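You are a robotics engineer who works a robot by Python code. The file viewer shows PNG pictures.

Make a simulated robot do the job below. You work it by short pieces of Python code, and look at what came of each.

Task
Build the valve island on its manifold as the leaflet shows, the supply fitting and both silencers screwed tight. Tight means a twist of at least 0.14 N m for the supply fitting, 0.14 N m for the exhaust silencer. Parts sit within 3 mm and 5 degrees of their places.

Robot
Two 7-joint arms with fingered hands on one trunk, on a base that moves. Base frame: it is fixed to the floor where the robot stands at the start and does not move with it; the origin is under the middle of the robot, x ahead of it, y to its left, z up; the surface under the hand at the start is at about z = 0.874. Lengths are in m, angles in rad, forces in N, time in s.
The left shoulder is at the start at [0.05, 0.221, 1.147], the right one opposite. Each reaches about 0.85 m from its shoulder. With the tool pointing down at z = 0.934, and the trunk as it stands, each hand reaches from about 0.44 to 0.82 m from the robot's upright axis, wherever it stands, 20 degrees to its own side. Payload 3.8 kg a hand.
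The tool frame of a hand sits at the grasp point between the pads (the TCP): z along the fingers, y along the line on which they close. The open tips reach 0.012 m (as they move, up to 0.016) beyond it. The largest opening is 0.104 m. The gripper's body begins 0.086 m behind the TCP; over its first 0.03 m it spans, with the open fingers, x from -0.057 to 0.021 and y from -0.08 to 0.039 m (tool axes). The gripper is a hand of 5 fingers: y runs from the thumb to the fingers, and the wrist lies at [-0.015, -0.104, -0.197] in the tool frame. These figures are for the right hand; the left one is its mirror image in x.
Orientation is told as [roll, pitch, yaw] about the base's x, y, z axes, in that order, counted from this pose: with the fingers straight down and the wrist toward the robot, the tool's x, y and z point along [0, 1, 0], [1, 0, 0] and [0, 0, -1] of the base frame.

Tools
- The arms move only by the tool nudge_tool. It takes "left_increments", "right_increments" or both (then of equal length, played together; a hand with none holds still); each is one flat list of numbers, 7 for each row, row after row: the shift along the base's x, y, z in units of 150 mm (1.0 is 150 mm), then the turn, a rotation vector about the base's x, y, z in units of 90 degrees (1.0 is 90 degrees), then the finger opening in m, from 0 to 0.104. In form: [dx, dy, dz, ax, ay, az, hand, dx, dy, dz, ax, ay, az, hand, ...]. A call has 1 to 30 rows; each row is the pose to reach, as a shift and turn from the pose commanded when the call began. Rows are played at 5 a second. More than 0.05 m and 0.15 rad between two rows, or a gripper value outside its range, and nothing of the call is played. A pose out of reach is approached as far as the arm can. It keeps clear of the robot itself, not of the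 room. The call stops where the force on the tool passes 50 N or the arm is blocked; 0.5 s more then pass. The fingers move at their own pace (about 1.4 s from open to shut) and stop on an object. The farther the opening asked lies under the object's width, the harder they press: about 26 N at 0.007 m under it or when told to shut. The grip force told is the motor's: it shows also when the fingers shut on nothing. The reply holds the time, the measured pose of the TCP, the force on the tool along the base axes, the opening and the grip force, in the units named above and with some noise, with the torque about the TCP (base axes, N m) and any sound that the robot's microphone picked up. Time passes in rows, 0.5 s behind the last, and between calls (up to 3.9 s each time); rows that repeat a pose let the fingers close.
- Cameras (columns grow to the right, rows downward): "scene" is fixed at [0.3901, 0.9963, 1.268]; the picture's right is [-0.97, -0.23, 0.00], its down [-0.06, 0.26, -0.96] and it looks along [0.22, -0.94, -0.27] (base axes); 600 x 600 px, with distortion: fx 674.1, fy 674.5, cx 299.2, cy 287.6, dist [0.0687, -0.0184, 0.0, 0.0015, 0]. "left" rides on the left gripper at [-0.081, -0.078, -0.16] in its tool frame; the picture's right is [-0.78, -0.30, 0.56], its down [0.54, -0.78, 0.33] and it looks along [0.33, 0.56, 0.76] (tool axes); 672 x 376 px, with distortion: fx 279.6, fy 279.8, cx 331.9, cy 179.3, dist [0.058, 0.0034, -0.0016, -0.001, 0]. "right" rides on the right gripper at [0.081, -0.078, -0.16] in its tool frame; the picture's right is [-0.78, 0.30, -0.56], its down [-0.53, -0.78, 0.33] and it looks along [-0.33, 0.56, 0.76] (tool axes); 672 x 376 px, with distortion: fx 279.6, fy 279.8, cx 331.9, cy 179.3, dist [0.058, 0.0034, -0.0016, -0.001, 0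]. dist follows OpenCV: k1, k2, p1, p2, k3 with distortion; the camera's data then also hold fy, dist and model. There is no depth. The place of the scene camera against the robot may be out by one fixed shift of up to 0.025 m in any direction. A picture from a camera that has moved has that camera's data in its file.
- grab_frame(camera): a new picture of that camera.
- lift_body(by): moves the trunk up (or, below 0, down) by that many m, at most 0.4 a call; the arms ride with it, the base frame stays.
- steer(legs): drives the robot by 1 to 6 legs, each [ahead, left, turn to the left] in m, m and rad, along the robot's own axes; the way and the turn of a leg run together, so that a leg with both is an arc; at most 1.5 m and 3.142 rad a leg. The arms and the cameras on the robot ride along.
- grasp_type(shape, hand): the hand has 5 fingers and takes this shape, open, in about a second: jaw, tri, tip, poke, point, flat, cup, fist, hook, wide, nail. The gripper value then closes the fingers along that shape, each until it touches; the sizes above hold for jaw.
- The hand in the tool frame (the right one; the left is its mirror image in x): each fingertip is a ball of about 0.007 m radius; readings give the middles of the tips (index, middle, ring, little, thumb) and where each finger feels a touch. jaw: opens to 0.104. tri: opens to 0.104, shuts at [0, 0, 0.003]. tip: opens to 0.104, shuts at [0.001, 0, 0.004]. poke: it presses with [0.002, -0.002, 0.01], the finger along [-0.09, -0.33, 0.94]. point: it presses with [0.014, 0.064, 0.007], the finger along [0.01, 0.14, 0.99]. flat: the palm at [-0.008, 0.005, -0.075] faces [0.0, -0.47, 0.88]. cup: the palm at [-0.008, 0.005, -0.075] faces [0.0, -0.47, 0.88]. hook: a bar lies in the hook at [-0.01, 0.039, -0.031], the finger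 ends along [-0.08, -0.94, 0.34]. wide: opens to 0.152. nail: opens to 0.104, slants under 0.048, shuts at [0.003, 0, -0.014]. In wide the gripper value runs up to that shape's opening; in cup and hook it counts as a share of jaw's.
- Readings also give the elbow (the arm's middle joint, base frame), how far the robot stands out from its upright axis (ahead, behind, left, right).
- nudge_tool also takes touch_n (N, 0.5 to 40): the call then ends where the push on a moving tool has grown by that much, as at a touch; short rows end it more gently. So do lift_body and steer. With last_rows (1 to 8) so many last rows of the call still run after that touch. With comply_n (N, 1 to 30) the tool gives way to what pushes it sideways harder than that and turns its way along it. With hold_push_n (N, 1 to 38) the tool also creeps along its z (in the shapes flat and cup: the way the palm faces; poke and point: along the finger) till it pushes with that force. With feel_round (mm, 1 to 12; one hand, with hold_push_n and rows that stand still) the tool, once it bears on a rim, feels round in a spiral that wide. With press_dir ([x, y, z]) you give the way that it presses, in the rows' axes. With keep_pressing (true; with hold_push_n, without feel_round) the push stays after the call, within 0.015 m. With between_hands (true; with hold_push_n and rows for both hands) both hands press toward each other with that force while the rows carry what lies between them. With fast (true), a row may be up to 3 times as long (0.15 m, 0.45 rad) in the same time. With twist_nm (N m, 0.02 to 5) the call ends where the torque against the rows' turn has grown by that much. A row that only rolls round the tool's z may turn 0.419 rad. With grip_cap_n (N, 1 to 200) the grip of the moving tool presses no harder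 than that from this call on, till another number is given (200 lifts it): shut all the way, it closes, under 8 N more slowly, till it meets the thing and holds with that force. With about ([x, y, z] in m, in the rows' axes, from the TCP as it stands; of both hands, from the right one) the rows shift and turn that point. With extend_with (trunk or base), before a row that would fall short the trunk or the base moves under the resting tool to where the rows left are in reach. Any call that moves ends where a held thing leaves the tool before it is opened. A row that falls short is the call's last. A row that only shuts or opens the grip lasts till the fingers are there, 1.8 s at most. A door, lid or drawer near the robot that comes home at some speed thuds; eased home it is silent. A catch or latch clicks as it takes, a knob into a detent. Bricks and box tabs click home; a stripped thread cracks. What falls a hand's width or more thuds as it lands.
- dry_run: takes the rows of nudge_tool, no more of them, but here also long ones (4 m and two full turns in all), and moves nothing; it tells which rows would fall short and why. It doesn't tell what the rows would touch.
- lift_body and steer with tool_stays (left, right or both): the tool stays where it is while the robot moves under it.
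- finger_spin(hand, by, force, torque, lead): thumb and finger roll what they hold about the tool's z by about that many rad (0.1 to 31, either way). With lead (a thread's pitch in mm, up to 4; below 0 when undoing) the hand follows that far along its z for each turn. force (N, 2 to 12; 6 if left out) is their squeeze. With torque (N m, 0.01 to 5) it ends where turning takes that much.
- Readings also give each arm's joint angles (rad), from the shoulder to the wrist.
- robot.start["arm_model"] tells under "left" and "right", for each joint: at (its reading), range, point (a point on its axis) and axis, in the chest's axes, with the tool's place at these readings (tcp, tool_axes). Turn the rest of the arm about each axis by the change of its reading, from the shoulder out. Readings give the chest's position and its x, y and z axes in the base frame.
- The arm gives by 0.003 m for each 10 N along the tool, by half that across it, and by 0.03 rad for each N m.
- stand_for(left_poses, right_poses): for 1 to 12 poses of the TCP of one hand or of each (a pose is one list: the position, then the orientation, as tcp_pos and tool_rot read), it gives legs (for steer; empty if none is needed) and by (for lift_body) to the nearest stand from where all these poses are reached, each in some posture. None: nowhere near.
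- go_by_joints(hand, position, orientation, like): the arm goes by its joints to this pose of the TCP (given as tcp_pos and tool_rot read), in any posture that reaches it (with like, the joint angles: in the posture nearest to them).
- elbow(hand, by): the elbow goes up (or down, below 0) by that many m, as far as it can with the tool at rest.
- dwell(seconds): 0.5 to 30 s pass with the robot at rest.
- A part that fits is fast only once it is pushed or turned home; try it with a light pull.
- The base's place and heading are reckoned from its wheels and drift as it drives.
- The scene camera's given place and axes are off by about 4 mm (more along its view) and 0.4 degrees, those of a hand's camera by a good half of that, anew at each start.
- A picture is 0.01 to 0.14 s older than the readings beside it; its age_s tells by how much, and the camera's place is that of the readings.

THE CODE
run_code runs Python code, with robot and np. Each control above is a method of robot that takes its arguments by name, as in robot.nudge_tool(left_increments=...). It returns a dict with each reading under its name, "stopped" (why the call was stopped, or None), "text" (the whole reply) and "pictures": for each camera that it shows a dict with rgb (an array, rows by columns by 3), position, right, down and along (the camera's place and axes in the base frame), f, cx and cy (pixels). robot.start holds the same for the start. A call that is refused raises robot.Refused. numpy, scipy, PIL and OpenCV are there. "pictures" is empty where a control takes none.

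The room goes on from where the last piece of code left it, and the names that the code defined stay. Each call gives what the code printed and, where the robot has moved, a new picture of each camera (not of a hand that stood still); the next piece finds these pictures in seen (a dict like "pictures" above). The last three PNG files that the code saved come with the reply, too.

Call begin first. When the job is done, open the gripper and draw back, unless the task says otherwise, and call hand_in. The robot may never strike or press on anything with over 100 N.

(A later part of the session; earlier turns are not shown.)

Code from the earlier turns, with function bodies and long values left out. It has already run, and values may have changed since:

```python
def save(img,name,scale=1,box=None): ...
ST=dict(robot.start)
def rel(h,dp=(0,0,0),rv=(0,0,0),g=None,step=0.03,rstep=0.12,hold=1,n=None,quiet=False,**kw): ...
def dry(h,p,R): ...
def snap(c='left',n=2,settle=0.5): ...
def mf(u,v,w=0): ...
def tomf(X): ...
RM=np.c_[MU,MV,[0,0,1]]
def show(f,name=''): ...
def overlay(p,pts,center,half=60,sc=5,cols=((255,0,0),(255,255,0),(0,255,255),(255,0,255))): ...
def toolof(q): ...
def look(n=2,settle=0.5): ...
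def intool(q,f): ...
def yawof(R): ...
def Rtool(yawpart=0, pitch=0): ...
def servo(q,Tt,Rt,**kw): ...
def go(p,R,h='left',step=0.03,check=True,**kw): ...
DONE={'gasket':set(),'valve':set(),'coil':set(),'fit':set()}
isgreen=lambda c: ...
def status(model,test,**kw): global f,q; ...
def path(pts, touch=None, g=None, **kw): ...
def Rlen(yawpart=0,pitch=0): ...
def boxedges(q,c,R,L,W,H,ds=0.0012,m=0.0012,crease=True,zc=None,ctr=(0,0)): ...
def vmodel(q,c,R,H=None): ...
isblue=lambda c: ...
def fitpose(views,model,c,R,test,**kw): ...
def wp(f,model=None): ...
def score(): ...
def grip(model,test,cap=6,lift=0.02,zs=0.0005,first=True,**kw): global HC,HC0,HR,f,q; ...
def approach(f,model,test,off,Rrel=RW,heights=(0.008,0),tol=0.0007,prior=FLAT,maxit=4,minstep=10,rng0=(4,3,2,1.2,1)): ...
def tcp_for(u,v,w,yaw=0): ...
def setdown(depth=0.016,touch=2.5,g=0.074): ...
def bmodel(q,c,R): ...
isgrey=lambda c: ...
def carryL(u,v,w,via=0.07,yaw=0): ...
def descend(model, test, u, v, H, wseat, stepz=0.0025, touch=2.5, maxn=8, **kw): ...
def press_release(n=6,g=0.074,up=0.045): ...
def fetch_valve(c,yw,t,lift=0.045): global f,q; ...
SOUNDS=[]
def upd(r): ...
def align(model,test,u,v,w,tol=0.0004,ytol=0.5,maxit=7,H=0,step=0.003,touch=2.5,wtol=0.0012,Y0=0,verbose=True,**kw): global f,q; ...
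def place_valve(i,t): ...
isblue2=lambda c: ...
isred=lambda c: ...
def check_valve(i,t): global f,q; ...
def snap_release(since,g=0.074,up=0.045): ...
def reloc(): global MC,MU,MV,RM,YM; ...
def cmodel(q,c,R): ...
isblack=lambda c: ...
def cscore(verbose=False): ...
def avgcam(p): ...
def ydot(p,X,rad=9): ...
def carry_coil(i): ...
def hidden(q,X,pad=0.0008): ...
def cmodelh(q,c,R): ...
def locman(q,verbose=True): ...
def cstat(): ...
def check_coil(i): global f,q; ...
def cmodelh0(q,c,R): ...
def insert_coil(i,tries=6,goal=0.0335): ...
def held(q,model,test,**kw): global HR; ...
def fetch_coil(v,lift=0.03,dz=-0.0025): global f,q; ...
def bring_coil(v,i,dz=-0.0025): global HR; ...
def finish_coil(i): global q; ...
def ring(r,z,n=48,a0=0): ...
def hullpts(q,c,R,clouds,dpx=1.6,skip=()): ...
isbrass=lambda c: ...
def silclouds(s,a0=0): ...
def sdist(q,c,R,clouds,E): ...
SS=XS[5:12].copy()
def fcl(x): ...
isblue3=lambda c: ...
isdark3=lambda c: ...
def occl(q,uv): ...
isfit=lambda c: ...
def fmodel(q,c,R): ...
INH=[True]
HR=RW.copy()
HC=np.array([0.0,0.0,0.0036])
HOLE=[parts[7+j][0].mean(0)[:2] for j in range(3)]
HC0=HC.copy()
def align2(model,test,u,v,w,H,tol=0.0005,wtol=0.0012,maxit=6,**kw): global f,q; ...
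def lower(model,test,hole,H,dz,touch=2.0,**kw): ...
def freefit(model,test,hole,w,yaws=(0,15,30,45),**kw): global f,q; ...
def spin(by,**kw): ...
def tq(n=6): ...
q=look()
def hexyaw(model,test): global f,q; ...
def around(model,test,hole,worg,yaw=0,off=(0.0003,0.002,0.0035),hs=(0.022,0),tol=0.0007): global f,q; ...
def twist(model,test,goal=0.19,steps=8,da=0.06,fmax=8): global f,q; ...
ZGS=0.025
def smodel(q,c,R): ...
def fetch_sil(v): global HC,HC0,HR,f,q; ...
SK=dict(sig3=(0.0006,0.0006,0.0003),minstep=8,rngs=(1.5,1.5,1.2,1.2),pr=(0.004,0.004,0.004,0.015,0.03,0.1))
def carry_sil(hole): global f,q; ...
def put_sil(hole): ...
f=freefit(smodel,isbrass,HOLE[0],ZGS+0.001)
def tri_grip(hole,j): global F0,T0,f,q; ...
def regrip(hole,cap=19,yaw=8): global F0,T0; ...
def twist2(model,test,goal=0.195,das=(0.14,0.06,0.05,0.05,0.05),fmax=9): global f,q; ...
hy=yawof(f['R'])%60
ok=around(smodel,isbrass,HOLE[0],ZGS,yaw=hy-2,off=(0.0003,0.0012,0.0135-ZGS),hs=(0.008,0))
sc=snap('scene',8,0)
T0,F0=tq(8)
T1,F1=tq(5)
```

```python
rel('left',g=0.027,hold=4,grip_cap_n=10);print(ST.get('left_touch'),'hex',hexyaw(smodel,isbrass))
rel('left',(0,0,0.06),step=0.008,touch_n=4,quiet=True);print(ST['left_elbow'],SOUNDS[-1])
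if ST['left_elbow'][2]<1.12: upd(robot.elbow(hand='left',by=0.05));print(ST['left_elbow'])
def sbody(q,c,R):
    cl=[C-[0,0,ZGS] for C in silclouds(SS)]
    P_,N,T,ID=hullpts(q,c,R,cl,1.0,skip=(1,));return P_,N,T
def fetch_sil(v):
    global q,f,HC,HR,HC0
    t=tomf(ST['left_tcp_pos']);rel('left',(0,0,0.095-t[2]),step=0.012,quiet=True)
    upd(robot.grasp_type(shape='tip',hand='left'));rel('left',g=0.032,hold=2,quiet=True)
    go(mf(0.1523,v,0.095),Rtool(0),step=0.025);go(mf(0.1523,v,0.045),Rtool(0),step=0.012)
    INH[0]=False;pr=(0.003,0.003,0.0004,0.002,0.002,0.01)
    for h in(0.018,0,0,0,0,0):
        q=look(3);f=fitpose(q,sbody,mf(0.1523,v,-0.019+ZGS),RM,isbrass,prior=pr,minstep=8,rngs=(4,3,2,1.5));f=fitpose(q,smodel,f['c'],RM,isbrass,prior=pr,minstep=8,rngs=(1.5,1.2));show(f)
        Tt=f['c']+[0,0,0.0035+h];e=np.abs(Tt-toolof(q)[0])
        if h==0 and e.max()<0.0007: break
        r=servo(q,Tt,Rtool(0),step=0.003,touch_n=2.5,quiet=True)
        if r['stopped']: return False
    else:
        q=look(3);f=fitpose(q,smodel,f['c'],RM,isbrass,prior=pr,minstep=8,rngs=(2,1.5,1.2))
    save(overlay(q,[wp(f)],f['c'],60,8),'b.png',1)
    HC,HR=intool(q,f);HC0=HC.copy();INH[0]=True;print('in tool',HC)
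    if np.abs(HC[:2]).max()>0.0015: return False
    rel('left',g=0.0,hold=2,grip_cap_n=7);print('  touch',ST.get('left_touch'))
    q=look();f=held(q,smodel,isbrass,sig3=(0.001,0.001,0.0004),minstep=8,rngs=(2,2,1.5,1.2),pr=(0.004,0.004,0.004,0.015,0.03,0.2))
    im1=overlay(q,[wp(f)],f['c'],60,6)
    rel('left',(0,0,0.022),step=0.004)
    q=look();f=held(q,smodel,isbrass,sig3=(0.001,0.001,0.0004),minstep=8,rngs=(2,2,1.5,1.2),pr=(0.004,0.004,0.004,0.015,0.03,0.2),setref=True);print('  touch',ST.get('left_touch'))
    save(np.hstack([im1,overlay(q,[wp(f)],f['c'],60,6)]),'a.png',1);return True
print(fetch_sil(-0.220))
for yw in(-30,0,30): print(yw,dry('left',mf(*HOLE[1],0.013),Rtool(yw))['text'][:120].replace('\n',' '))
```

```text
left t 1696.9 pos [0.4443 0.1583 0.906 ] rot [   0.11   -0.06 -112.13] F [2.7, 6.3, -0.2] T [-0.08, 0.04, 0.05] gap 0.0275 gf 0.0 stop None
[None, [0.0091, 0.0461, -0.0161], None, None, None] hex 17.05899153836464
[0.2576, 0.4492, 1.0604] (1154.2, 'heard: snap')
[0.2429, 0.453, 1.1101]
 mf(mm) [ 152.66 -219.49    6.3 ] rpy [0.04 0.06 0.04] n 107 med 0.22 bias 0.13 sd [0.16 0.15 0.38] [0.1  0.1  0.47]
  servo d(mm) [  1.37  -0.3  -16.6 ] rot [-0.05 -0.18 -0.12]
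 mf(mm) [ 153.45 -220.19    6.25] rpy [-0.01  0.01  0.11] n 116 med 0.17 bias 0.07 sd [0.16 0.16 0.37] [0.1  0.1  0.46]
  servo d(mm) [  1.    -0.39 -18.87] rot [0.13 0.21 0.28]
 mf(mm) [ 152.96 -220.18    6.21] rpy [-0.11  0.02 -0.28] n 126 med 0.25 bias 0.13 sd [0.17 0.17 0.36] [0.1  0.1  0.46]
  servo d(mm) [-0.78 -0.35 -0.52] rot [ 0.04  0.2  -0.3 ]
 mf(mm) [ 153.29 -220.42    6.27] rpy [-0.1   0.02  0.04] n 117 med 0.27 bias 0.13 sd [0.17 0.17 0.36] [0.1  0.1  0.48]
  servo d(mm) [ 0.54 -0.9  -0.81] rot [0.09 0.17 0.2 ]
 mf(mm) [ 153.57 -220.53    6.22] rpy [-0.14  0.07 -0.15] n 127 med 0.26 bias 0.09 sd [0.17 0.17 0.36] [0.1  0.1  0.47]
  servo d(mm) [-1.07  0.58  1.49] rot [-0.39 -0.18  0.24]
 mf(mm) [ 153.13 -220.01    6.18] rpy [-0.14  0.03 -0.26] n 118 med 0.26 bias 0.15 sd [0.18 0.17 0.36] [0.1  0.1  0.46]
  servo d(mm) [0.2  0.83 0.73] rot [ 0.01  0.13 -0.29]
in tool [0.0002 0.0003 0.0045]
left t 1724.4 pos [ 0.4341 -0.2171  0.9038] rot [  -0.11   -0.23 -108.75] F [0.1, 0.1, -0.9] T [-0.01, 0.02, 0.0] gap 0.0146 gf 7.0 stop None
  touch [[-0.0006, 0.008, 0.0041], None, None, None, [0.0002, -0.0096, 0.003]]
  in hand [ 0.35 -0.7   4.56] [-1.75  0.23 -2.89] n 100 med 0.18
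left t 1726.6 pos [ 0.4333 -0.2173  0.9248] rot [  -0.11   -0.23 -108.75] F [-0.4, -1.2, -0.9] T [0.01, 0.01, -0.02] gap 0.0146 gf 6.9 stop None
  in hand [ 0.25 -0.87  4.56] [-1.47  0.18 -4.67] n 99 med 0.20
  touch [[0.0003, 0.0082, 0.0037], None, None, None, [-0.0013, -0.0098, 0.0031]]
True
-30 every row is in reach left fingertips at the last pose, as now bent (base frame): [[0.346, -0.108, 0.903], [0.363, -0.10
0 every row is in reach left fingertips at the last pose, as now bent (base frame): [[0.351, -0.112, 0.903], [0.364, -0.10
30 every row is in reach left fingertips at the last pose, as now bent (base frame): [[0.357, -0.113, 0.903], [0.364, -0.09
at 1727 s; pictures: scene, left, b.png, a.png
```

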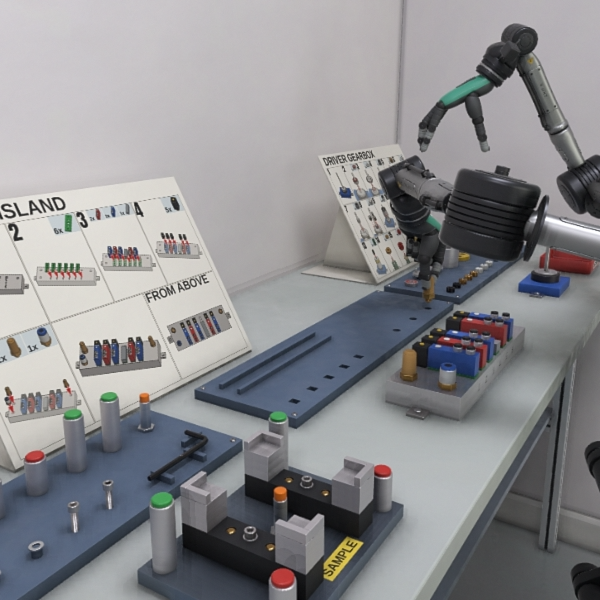

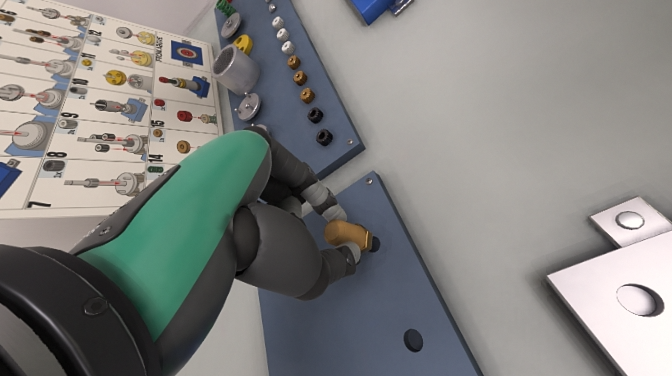

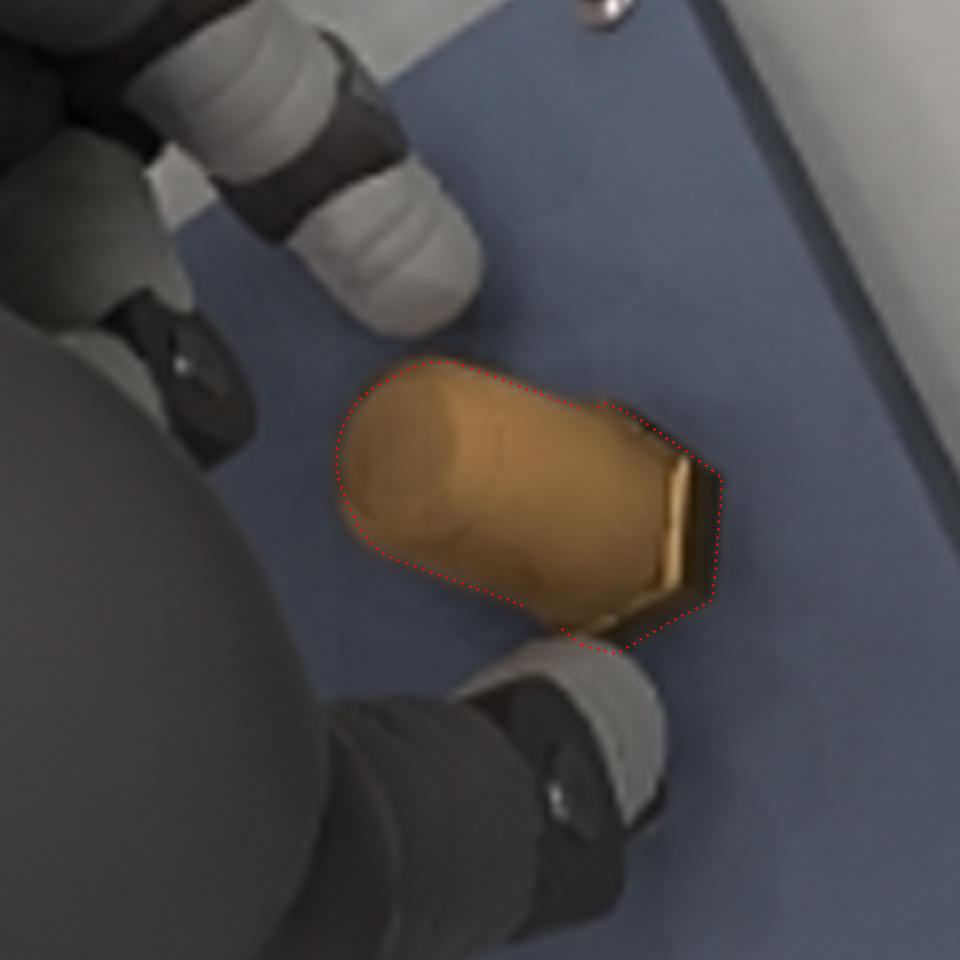

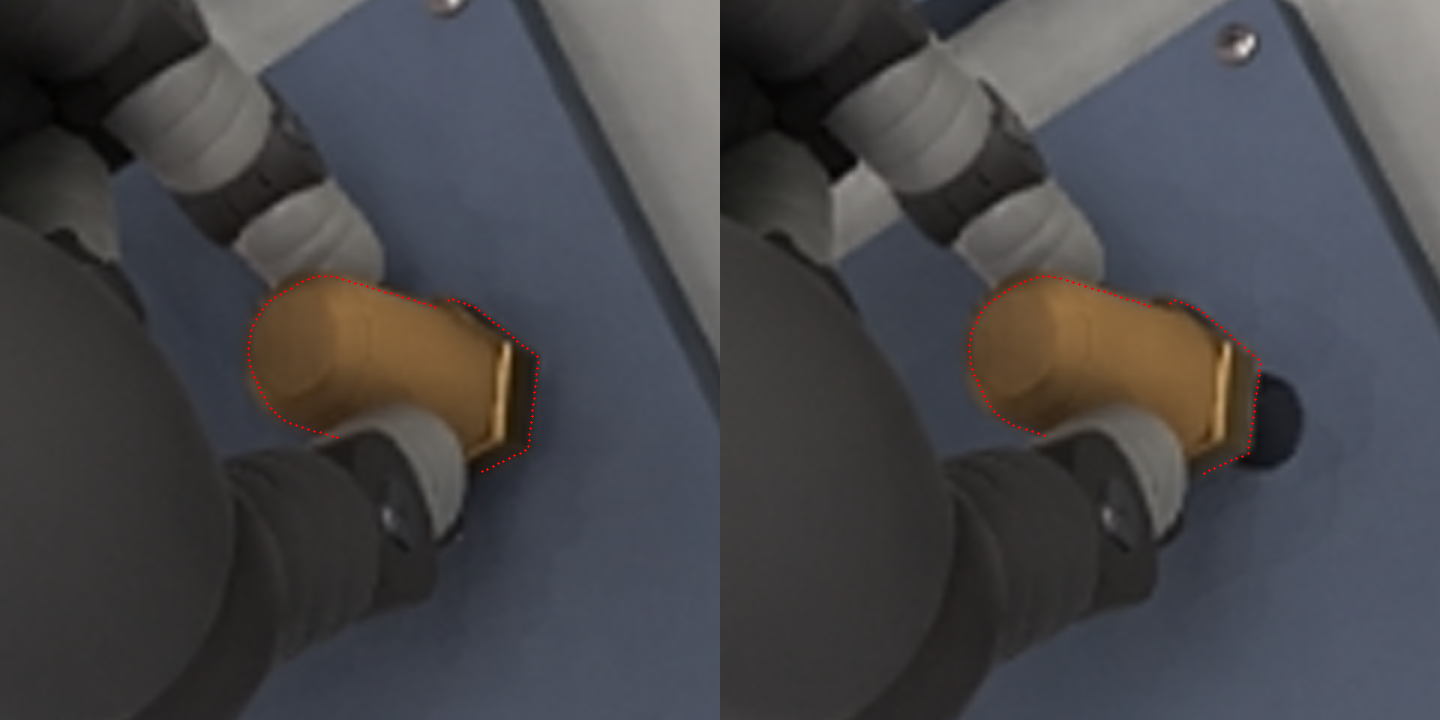

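```python
carry_sil(HOLE[1]);print(q['man']['n'],q['man']['med'],ST['left_joint angles'])
```

```text
[0.3354, 0.3155, 1.1603]
[0.3372, 0.3176, 1.1423]
  in hand [ 0.33 -0.43  4.38] [ 0.96 -0.02  2.76] n 103 med 0.27
   part at [  40.23 -133.15   57.18] rpy [ 1.06 -0.26  2.71] tcp [  39.88 -133.59   61.56] F [0.24, -0.09, -0.25] [[0.0006, 0.0081, 0.0053], None, None, None, [-0.0005, -0.0097, 0.0031]]
80 0.09993302624617392 [2.14, 0.438, -1.604, 1.899, 2.182, -1.0, -0.534]
at 1734 s; pictures: scene, left, a.png
```

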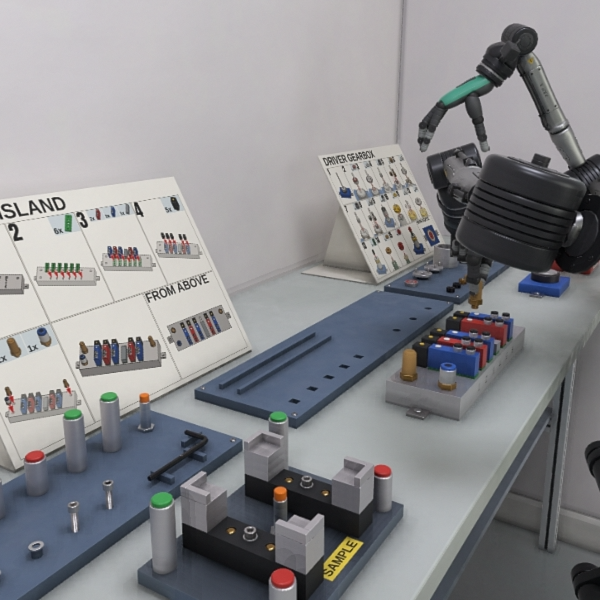

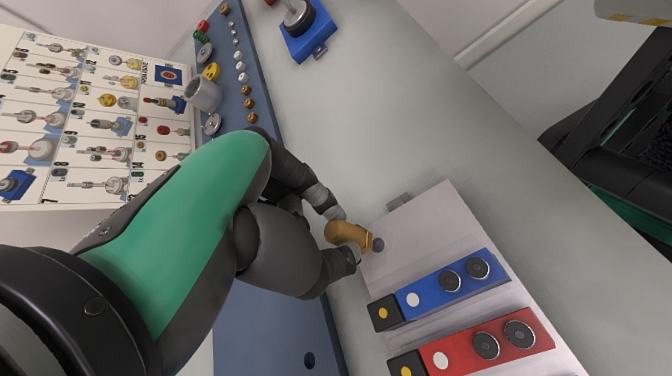

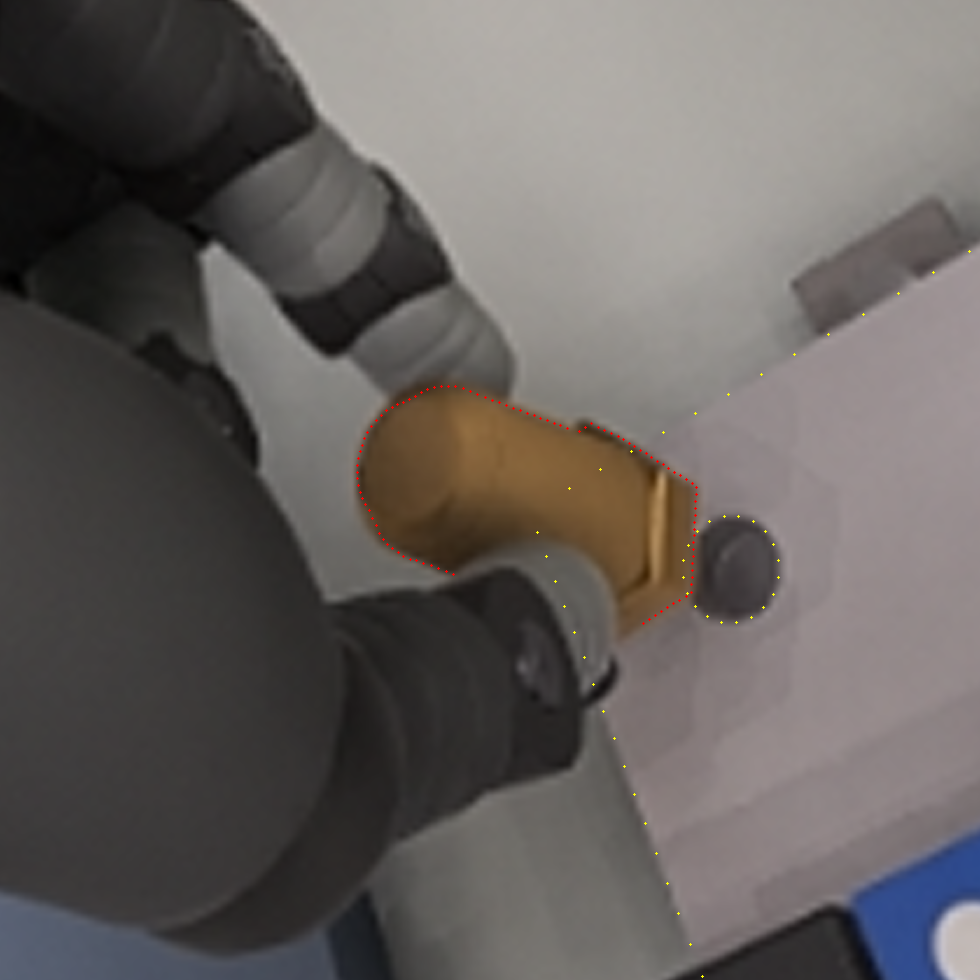

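```python
put_sil(HOLE[1])
sc=snap('scene',8,0);save(sc['rgb'],'b.png',12,(440,270,510,340))
```

```text
in hand [ 0.39 -0.4   4.46] [1.36 0.5  4.03] n 105 med 0.18
   part at [  40.28 -133.15   57.17] err [  1.02  -2.62 -14.17] axis [ 0.36 -1.42] F [0.47, 0.22, -0.5] man n 80 0.10
  in hand [ 0.31 -0.49  4.45] [1.9  0.72 2.03] n 104 med 0.21
   part at [  41.2  -135.65   43.65] err [ 0.25 -0.45 -0.65] axis [ 0.64 -2.05] F [-0.07, -0.19, -0.5] man n 71 0.08
  in hand [ 0.31 -0.46  4.46] [2.04 0.75 2.13] n 104 med 0.18
   part at [  41.2  -135.68   43.65] err [ 0.26 -0.5  -7.15] axis [ 0.67 -2.18] F [0.21, -0.46, -0.53] man n 71 0.08
  in hand [ 0.64 -0.83  4.46] [1.78 0.35 1.03] n 102 med 0.20
   part at [  42.62 -135.77   35.94] err [-1.41 -0.22  0.56] axis [ 0.19 -1.83] F [0.01, 0.19, -0.17] man n 67 0.10
  in hand [ 0.54 -0.79  4.45] [1.66 0.4  1.43] n 102 med 0.23
   part at [  41.1  -135.48   37.16] err [ 0.16 -0.48 -0.66] axis [ 0.3  -1.77] F [0.35, 0.06, -0.42] man n 67 0.08
True
  in hand [ 0.58 -1.1   4.45] [3.64 0.18 1.04] n 103 med 0.19
   part at [  41.19 -136.85   31.62] rpy [3.7  0.02 1.  ] tcp [  40.6  -137.95   36.07] F [-0.16, 0.61, -0.45] [[0.0013, 0.0077, 0.0046], None, None, None, [-0.0001, -0.0096, 0.0033]]
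     stub at [  41.14 -134.85    0.68]
   stopped in row 3 (left hand): the force on the tool changed by as much as was asked; the c
  in hand [ 0.51 -1.75  4.64] [0.14 0.69 2.61] n 105 med 0.22
   part at [  41.04 -135.17   30.18] rpy [0.19 0.51 2.56] tcp [  40.51 -136.92   34.81] F [0.67, 1.11, -0.5] [[0.0, 0.0071, 0.0044], None, None, None, [0.0006, -0.0107, 0.0039]]
     stub at [  40.76 -135.08   -0.82]
   stopped in row 3 (left hand): the force on the tool changed by as much as was asked; the c
  in hand [ 0.6  -1.5   4.55] [-0.52  0.47  1.71] n 102 med 0.19
   part at [  41.11 -135.16   30.13] rpy [-0.43  0.33  1.62] tcp [  40.5  -136.66   34.69] F [0.05, 1.35, -0.82] [[-0.0003, 0.0062, 0.0043], None, None, None, [0.0004, -0.0107, 0.0042]]
     stub at [  40.94 -135.4    -0.86]
   stopped in row 2 (left hand): the force on the tool changed by as much as was asked; the c
  in hand [ 1.26 -1.47  4.49] [-0.39  0.6   0.82] n 100 med 0.23
   part at [  41.31 -135.16   29.72] rpy [-0.44  0.41  0.78] tcp [  40.04 -136.63   34.2 ] F [0.91, 1.5, 0.55] [[0.0, 0.0069, 0.0044], None, None, None, [-0.0002, -0.0107, 0.004]]
     stub at [  41.1  -135.4    -1.28]
at 1747 s; pictures: scene, left, a.png, b.png
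```

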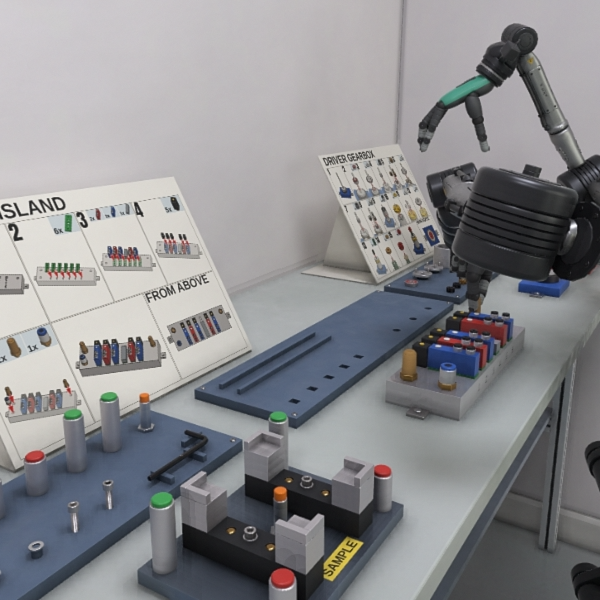

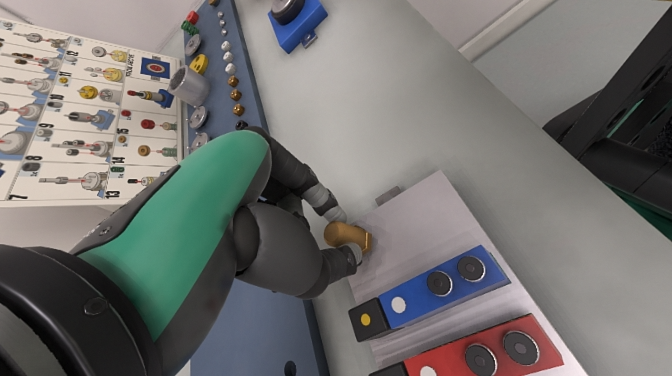

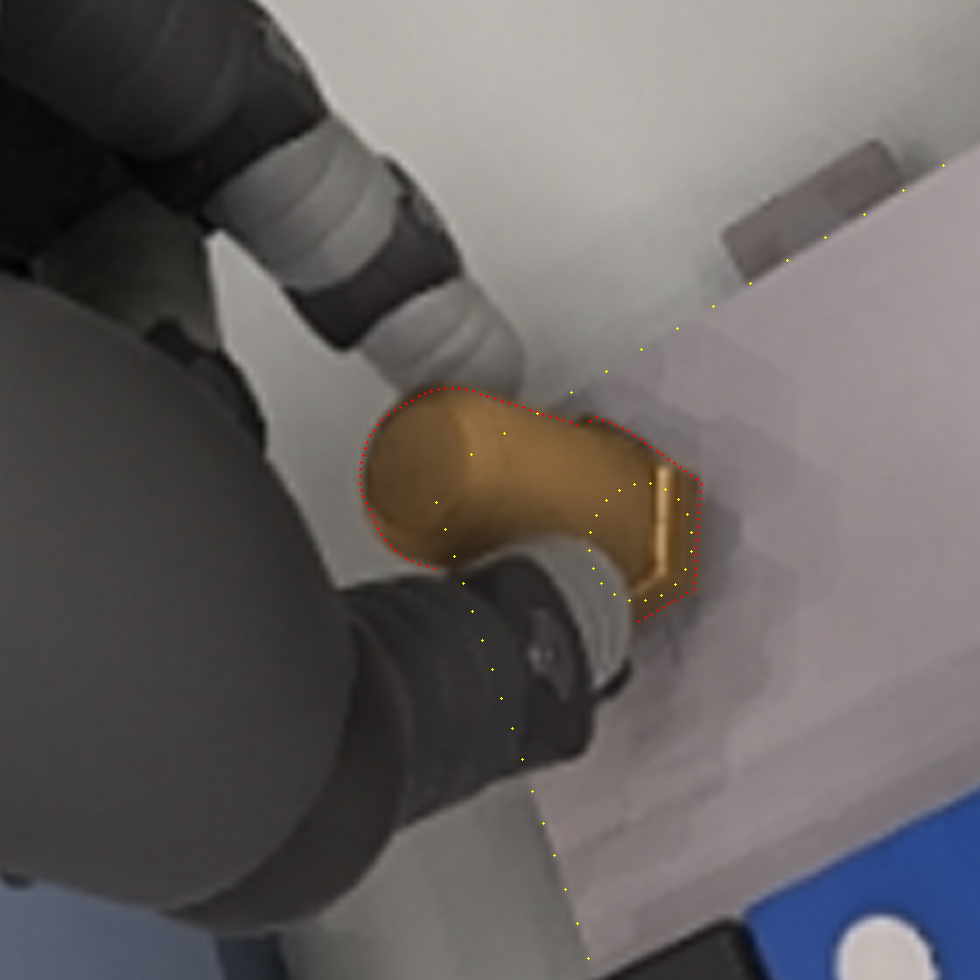

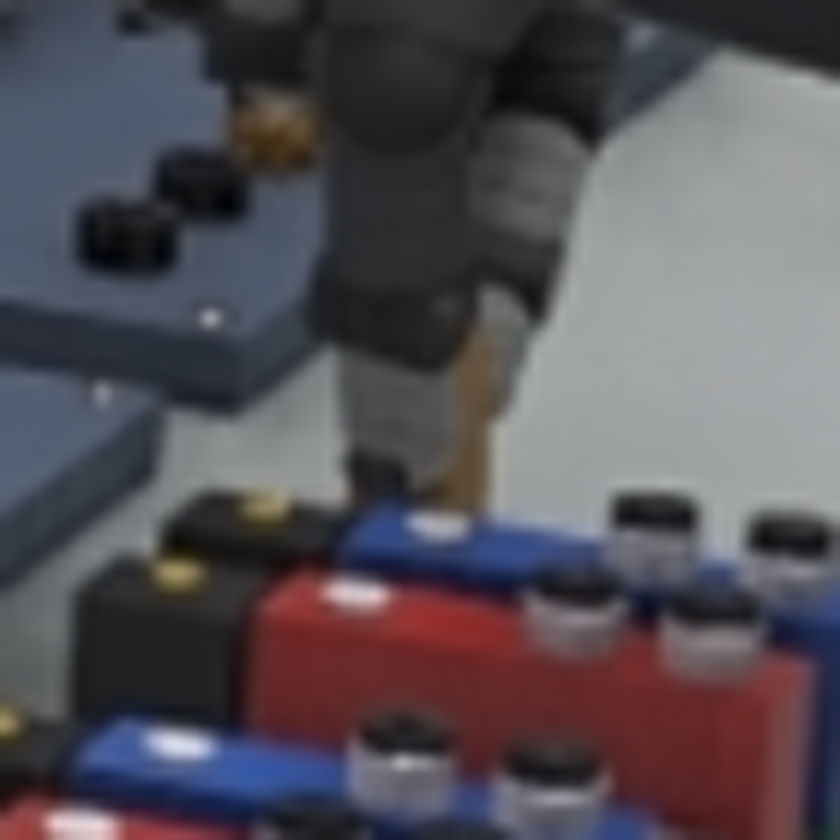

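```python
r=path([(0.0005,0.0006,-0.0004),(0.001,0.0013,-0.0007),(0.001,0.0013,-0.0007)],touch=4);status(smodel,isbrass,**SK)
r=spin(3.14,force=6,torque=0.08,lead=2.0)
f=freefit(smodel,isbrass,HOLE[1],ZGS+0.004)
save(overlay(q,[wp(f)],f['c'],70,7),'a.png',1)
```

```text
in hand [ 1.2  -0.66  4.39] [-0.38  0.99  1.57] n 98 med 0.22
   part at [  41.62 -135.48   29.14] rpy [-0.32  0.86  1.5 ] tcp [  40.41 -136.14   33.52] F [-0.88, 0.75, 1.37] [[0.0007, 0.0069, 0.0041], None, None, None, [0.0, -0.0089, 0.0029]]
['time_s: 1765.3', 'left_tcp_pos: [0.3557, -0.102, 0.9254]', 'left_tool_rot: [0.002, 0.001, -1.899]', 'left_wrist_force: [0.0, 0.1, -0.2]', 'left_wrist_torque: [0.02, 0.0, 0.0]', 'fingers rolled: 3.107', 'strokes: 8'] 0.0219 None
score 0.80 mf(mm) [  40.99 -134.93   29.16] rpy [-0.39  0.08 -7.86] n 104 med 0.17 bias 0.08 sd [0.35 0.33 0.72] [0.17 0.2  0.72]
   in tool [-0.06 -1.35  3.28]
at 1766 s; pictures: scene, left, a.png
```

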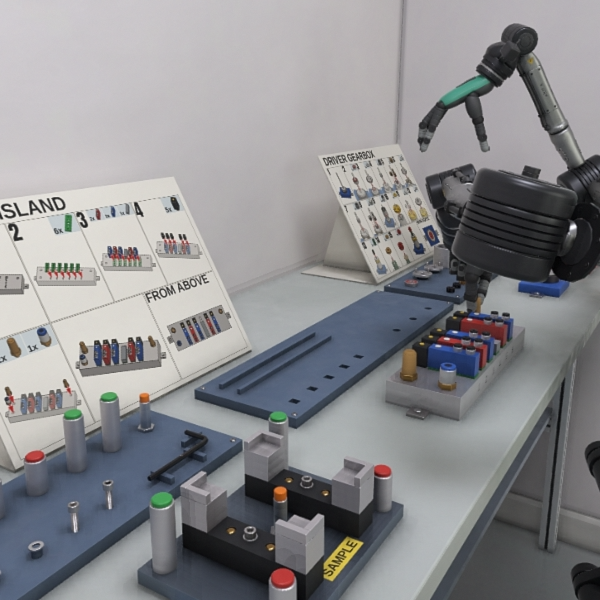

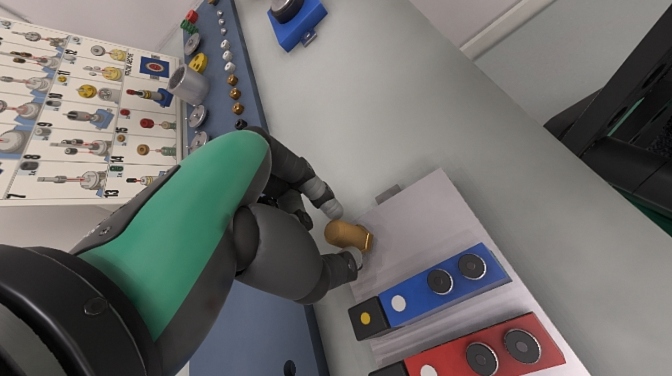

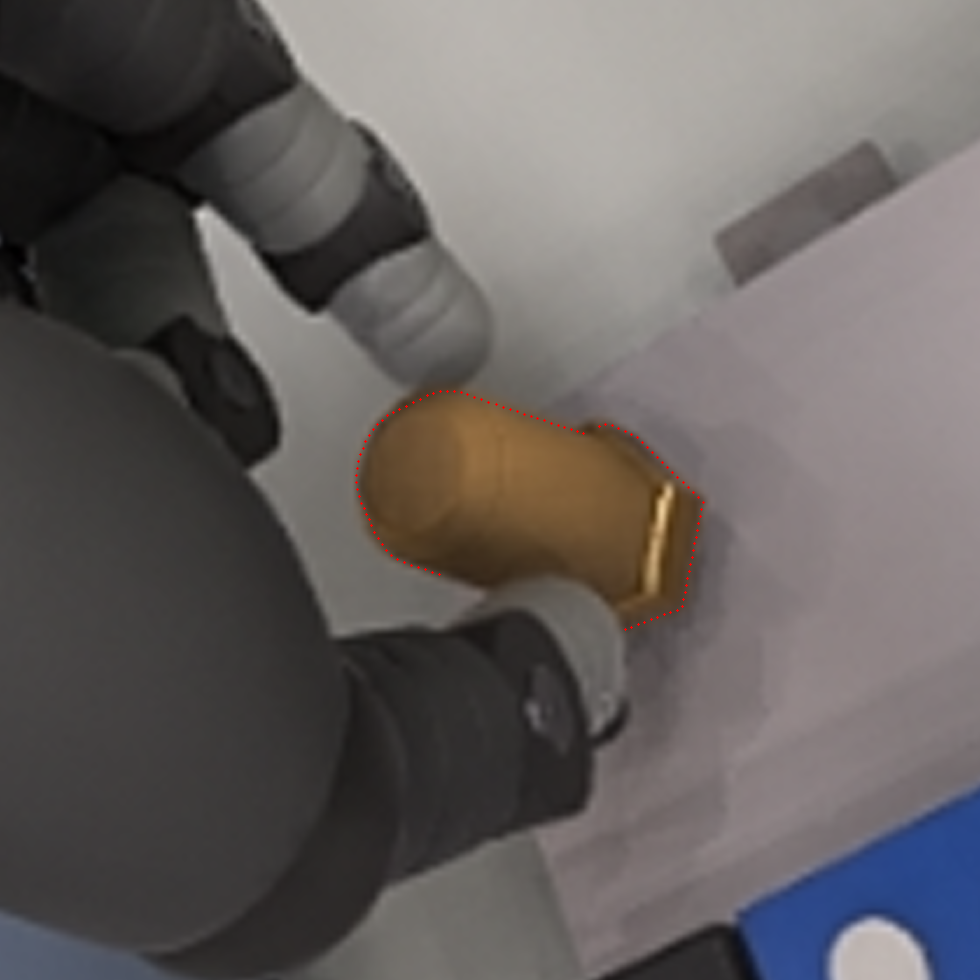

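```python
r=spin(14.0,force=6,torque=0.06,lead=2.0)
f=freefit(smodel,isbrass,HOLE[1],ZGS+0.001)
save(overlay(q,[wp(f)],f['c'],70,7),'a.png',1)
```

```text
['time_s: 1828.0', 'left_tcp_pos: [0.3552, -0.1016, 0.9246]', 'left_tool_rot: [0.0, -0.006, -1.907]', 'left_wrist_force: [0.8, -0.3, -1.2]', 'left_wrist_torque: [-0.04, 0.01, -0.01]', 'fingers rolled: 13.84', 'strokes: 25', 'stopped: the twist at the wrist rose to the torque asked for'] 0.0359 the twist at the wrist rose to the torque asked for
score 0.84 mf(mm) [  40.42 -134.48   26.41] rpy [-0.09  0.13 27.14] n 98 med 0.17 bias 0.12 sd [0.13 0.46 0.73] [0.22 0.15 0.71]
   in tool [ 0.09 -1.88  5.07]
at 1828 s; pictures: scene, left, a.png
```

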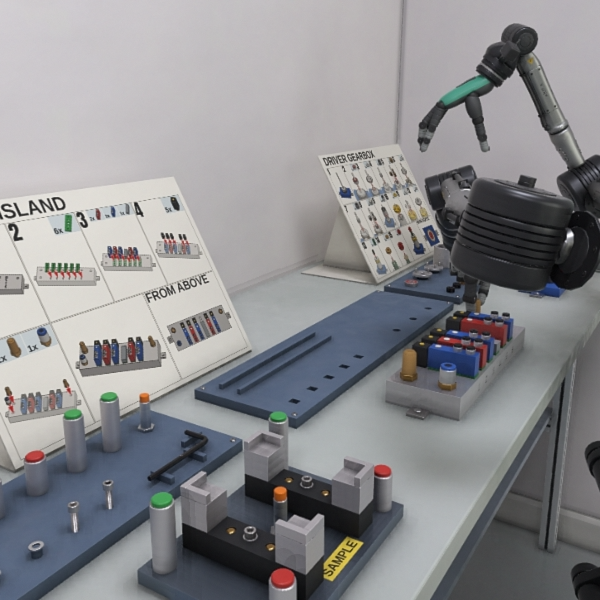

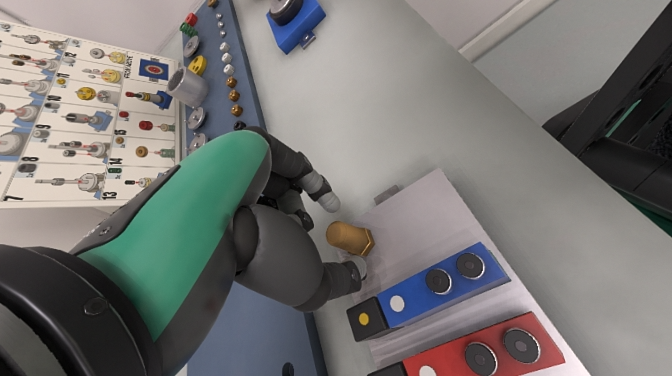

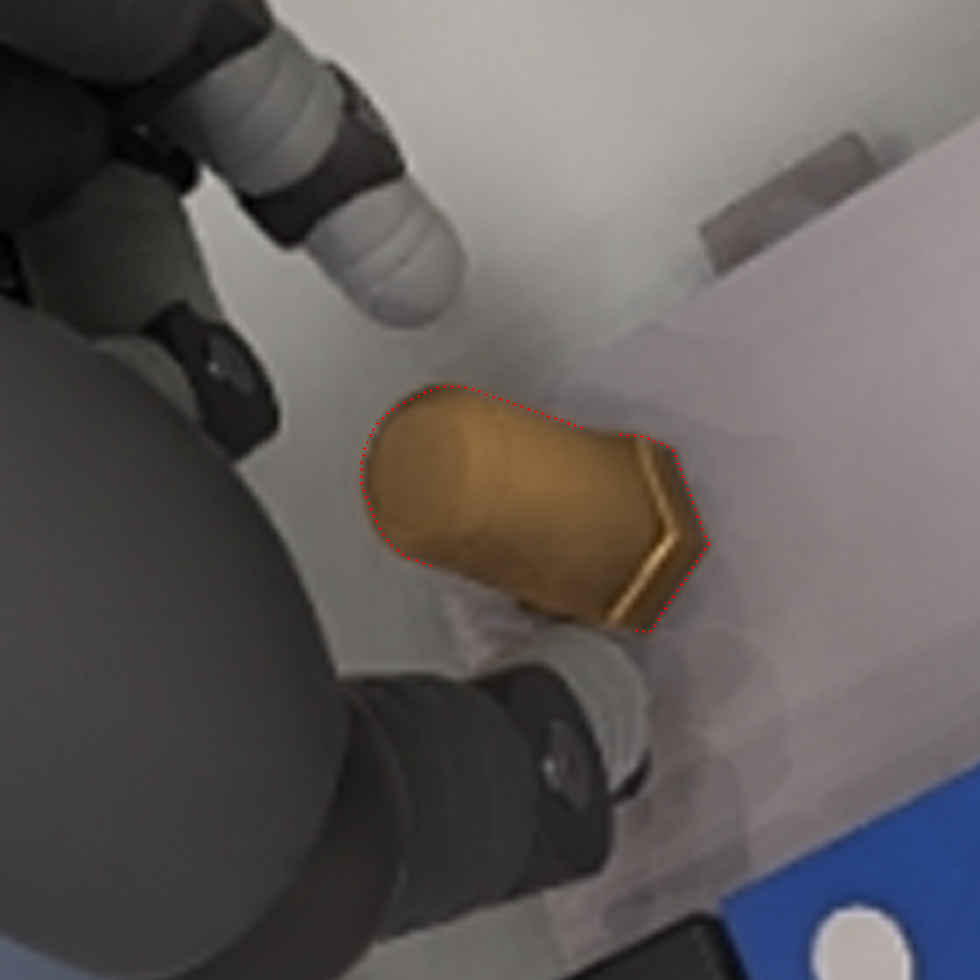

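```python
DONE['fit'].add(1)
rel('left',g=0.028,hold=2,quiet=True)
t=tomf(ST['left_tcp_pos']);rel('left',(0,0,0.075-t[2]),step=0.008,touch_n=4,quiet=True)
upd(robot.grasp_type(shape='tri',hand='left'));rel('left',g=0.0245,hold=3,quiet=True)
INH[0]=True;hy=yawof(f['R'])%60;print(hy)
ok=around(smodel,isbrass,HOLE[1],ZGS,yaw=hy-4,off=(0.0003,0.0008,0.0132-ZGS),hs=(0.034,0.01,0))
print(ok,tomf(toolof(q)[0]),ST.get('left_touch'),ST['left_mean force'],ST['left_elbow'])
save(overlay(q,[wp(f)],f['c'],90,5),'a.png',1)
```

```text
27.138766426872486
  servo d(mm) [ -0.73   1.77 -26.38] rot [ 0.25  0.1  23.65]
  servo d(mm) [-1.31 -0.08 -1.76] rot [-0.1  -0.12  0.16]
  servo d(mm) [ 1.4   0.14 -0.1 ] rot [-0.28  0.04 -0.15]
  servo d(mm) [  0.49  -0.15 -23.43] rot [-0.2   0.09 -0.16]
  servo d(mm) [ -0.87   0.53 -10.9 ] rot [ 0.36 -0.09 -0.13]
  servo d(mm) [0.83 0.02 0.2 ] rot [0.04 0.31 0.37]
  part in tool [  0.89   1.07 -12.42] hex 23.9 n 115
True [ 0.0397 -0.1344  0.0126] None [0.12, -0.25, -0.27] [0.3244, 0.3251, 1.165]
at 1848 s; pictures: scene, left, a.png
```

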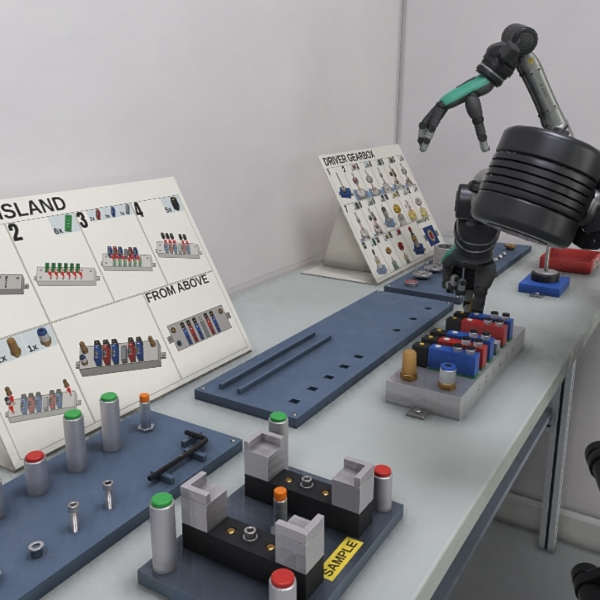

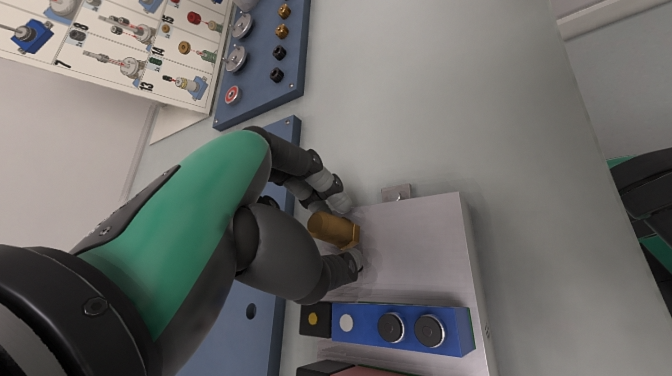

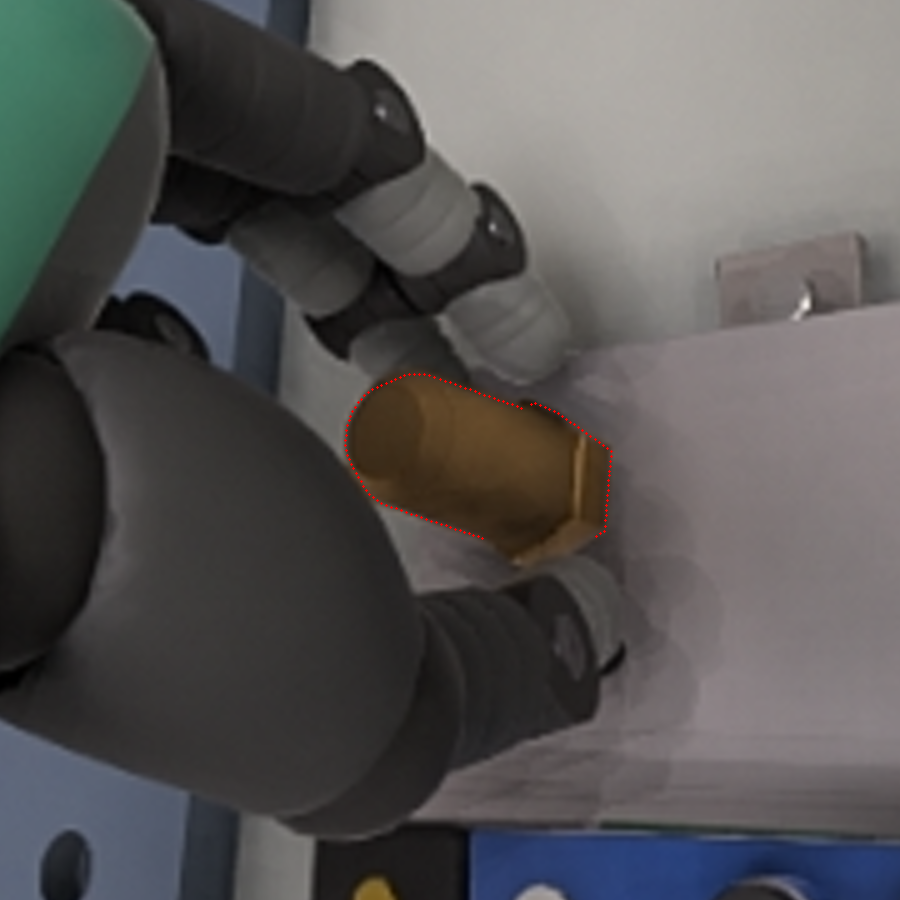

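```python
T0,F0=tq(8);print('zero',T0.round(3),F0.round(2),ST.get('left_touch'))
rel('left',g=0.0,hold=3,grip_cap_n=15);T1,F1=tq(5);print('gripped',T1.round(3),F1.round(2),ST.get('left_touch'),ST['left_gripper_force'])
print('hex',hexyaw(smodel,isbrass),intool(q,f)[0])
if np.linalg.norm(F1)<7: o=twist(smodel,isbrass,goal=0.2,steps=10,da=0.055,fmax=9)
print(ST.get('left_touch'))
save(overlay(q,[wp(f)],f['c'],70,7),'a.png',1)
```

```text
zero [ 0.011  0.018 -0.003] [-0.04 -0.01 -0.07] None
left t 1853.5 pos [ 0.3561 -0.1003  0.9051] rot [  0.06   0.34 -85.31] F [1.6, -0.2, 2.8] T [0.04, -0.01, 0.01] gap 0.0136 gf 10.9 stop None
gripped [ 0.03  -0.036  0.01 ] [1.27 0.25 2.3 ] [[-0.006, 0.0091, 0.0046], [0.0057, 0.0097, 0.0058], None, None, [-0.0001, -0.01, 0.0063]] 10.7
hex 25.75573436976274 [ 0.0005  0.0015 -0.0116]
0 wrist 20.3 twist 0.019 T [ 0.014 -0.015  0.02 ] F [0.6 0.6 3.1] hex 29.3 n 116 [ -0.3   1.  -12. ] 0.0138 10.5
1 wrist 17.3 twist 0.034 T [ 0.026 -0.012  0.035] F [ 1.1 -0.4  1.6] hex 27.0 n 104 [ -0.1   1.2 -11.3] 0.0141 11.3
2 wrist 13.9 twist 0.037 T [-0.041  0.008  0.035] F [-1.9  0.3  1.1] hex 26.4 n 104 [ -0.3   1.2 -11. ] 0.0132 15.2
3 wrist 11.1 twist 0.109 T [-0.031  0.     0.108] F [-1.1 -0.   0.8] hex 24.4 n 104 [ -0.5   1.1 -11.3] 0.0131 15.2
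4 wrist 8.0 twist 0.123 T [-0.074 -0.073  0.128] F [ 0.3 -2.6  2.6] hex 21.7 n 105 [ -1.1   1.5 -10.9] 0.0126 14.9
5 wrist 4.6 twist 0.138 T [-0.084 -0.065  0.142] F [ 1.3 -2.   2.8] hex 19.3 n 105 [ -1.2   1.2 -11.2] 0.013 14.7
6 wrist 1.6 twist 0.139 T [-0.076 -0.085  0.14 ] F [ 0.8 -0.3  2.9] hex 18.9 n 106 [ -1.4   0.7 -11.5] 0.0135 15.3
7 wrist -1.6 twist 0.170 T [-0.096 -0.092  0.175] F [ 2.8 -2.3  1.5] hex 17.6 n 106 [ -1.3   1.1 -11.4] 0.0131 15.2
8 wrist -5.0 twist 0.112 T [-0.066 -0.04   0.118] F [ 2.9 -3.9  0.6] hex 14.7 n 108 [ -3.4  -0.5 -11.4] 0.011 15.1
9 wrist -8.2 twist -0.121 T [-0.059  0.008 -0.112] F [ 6.8 -6.1  1.8] hex 14.9 n 108 [ -4.6  -0.2 -10.8] 0.0105 14.4
[[-0.0062, 0.0094, 0.0024], [0.0049, 0.0043, 0.0073], None, None, [0.0029, -0.0058, 0.0013]]
at 1891 s; pictures: scene, left, a.png
```

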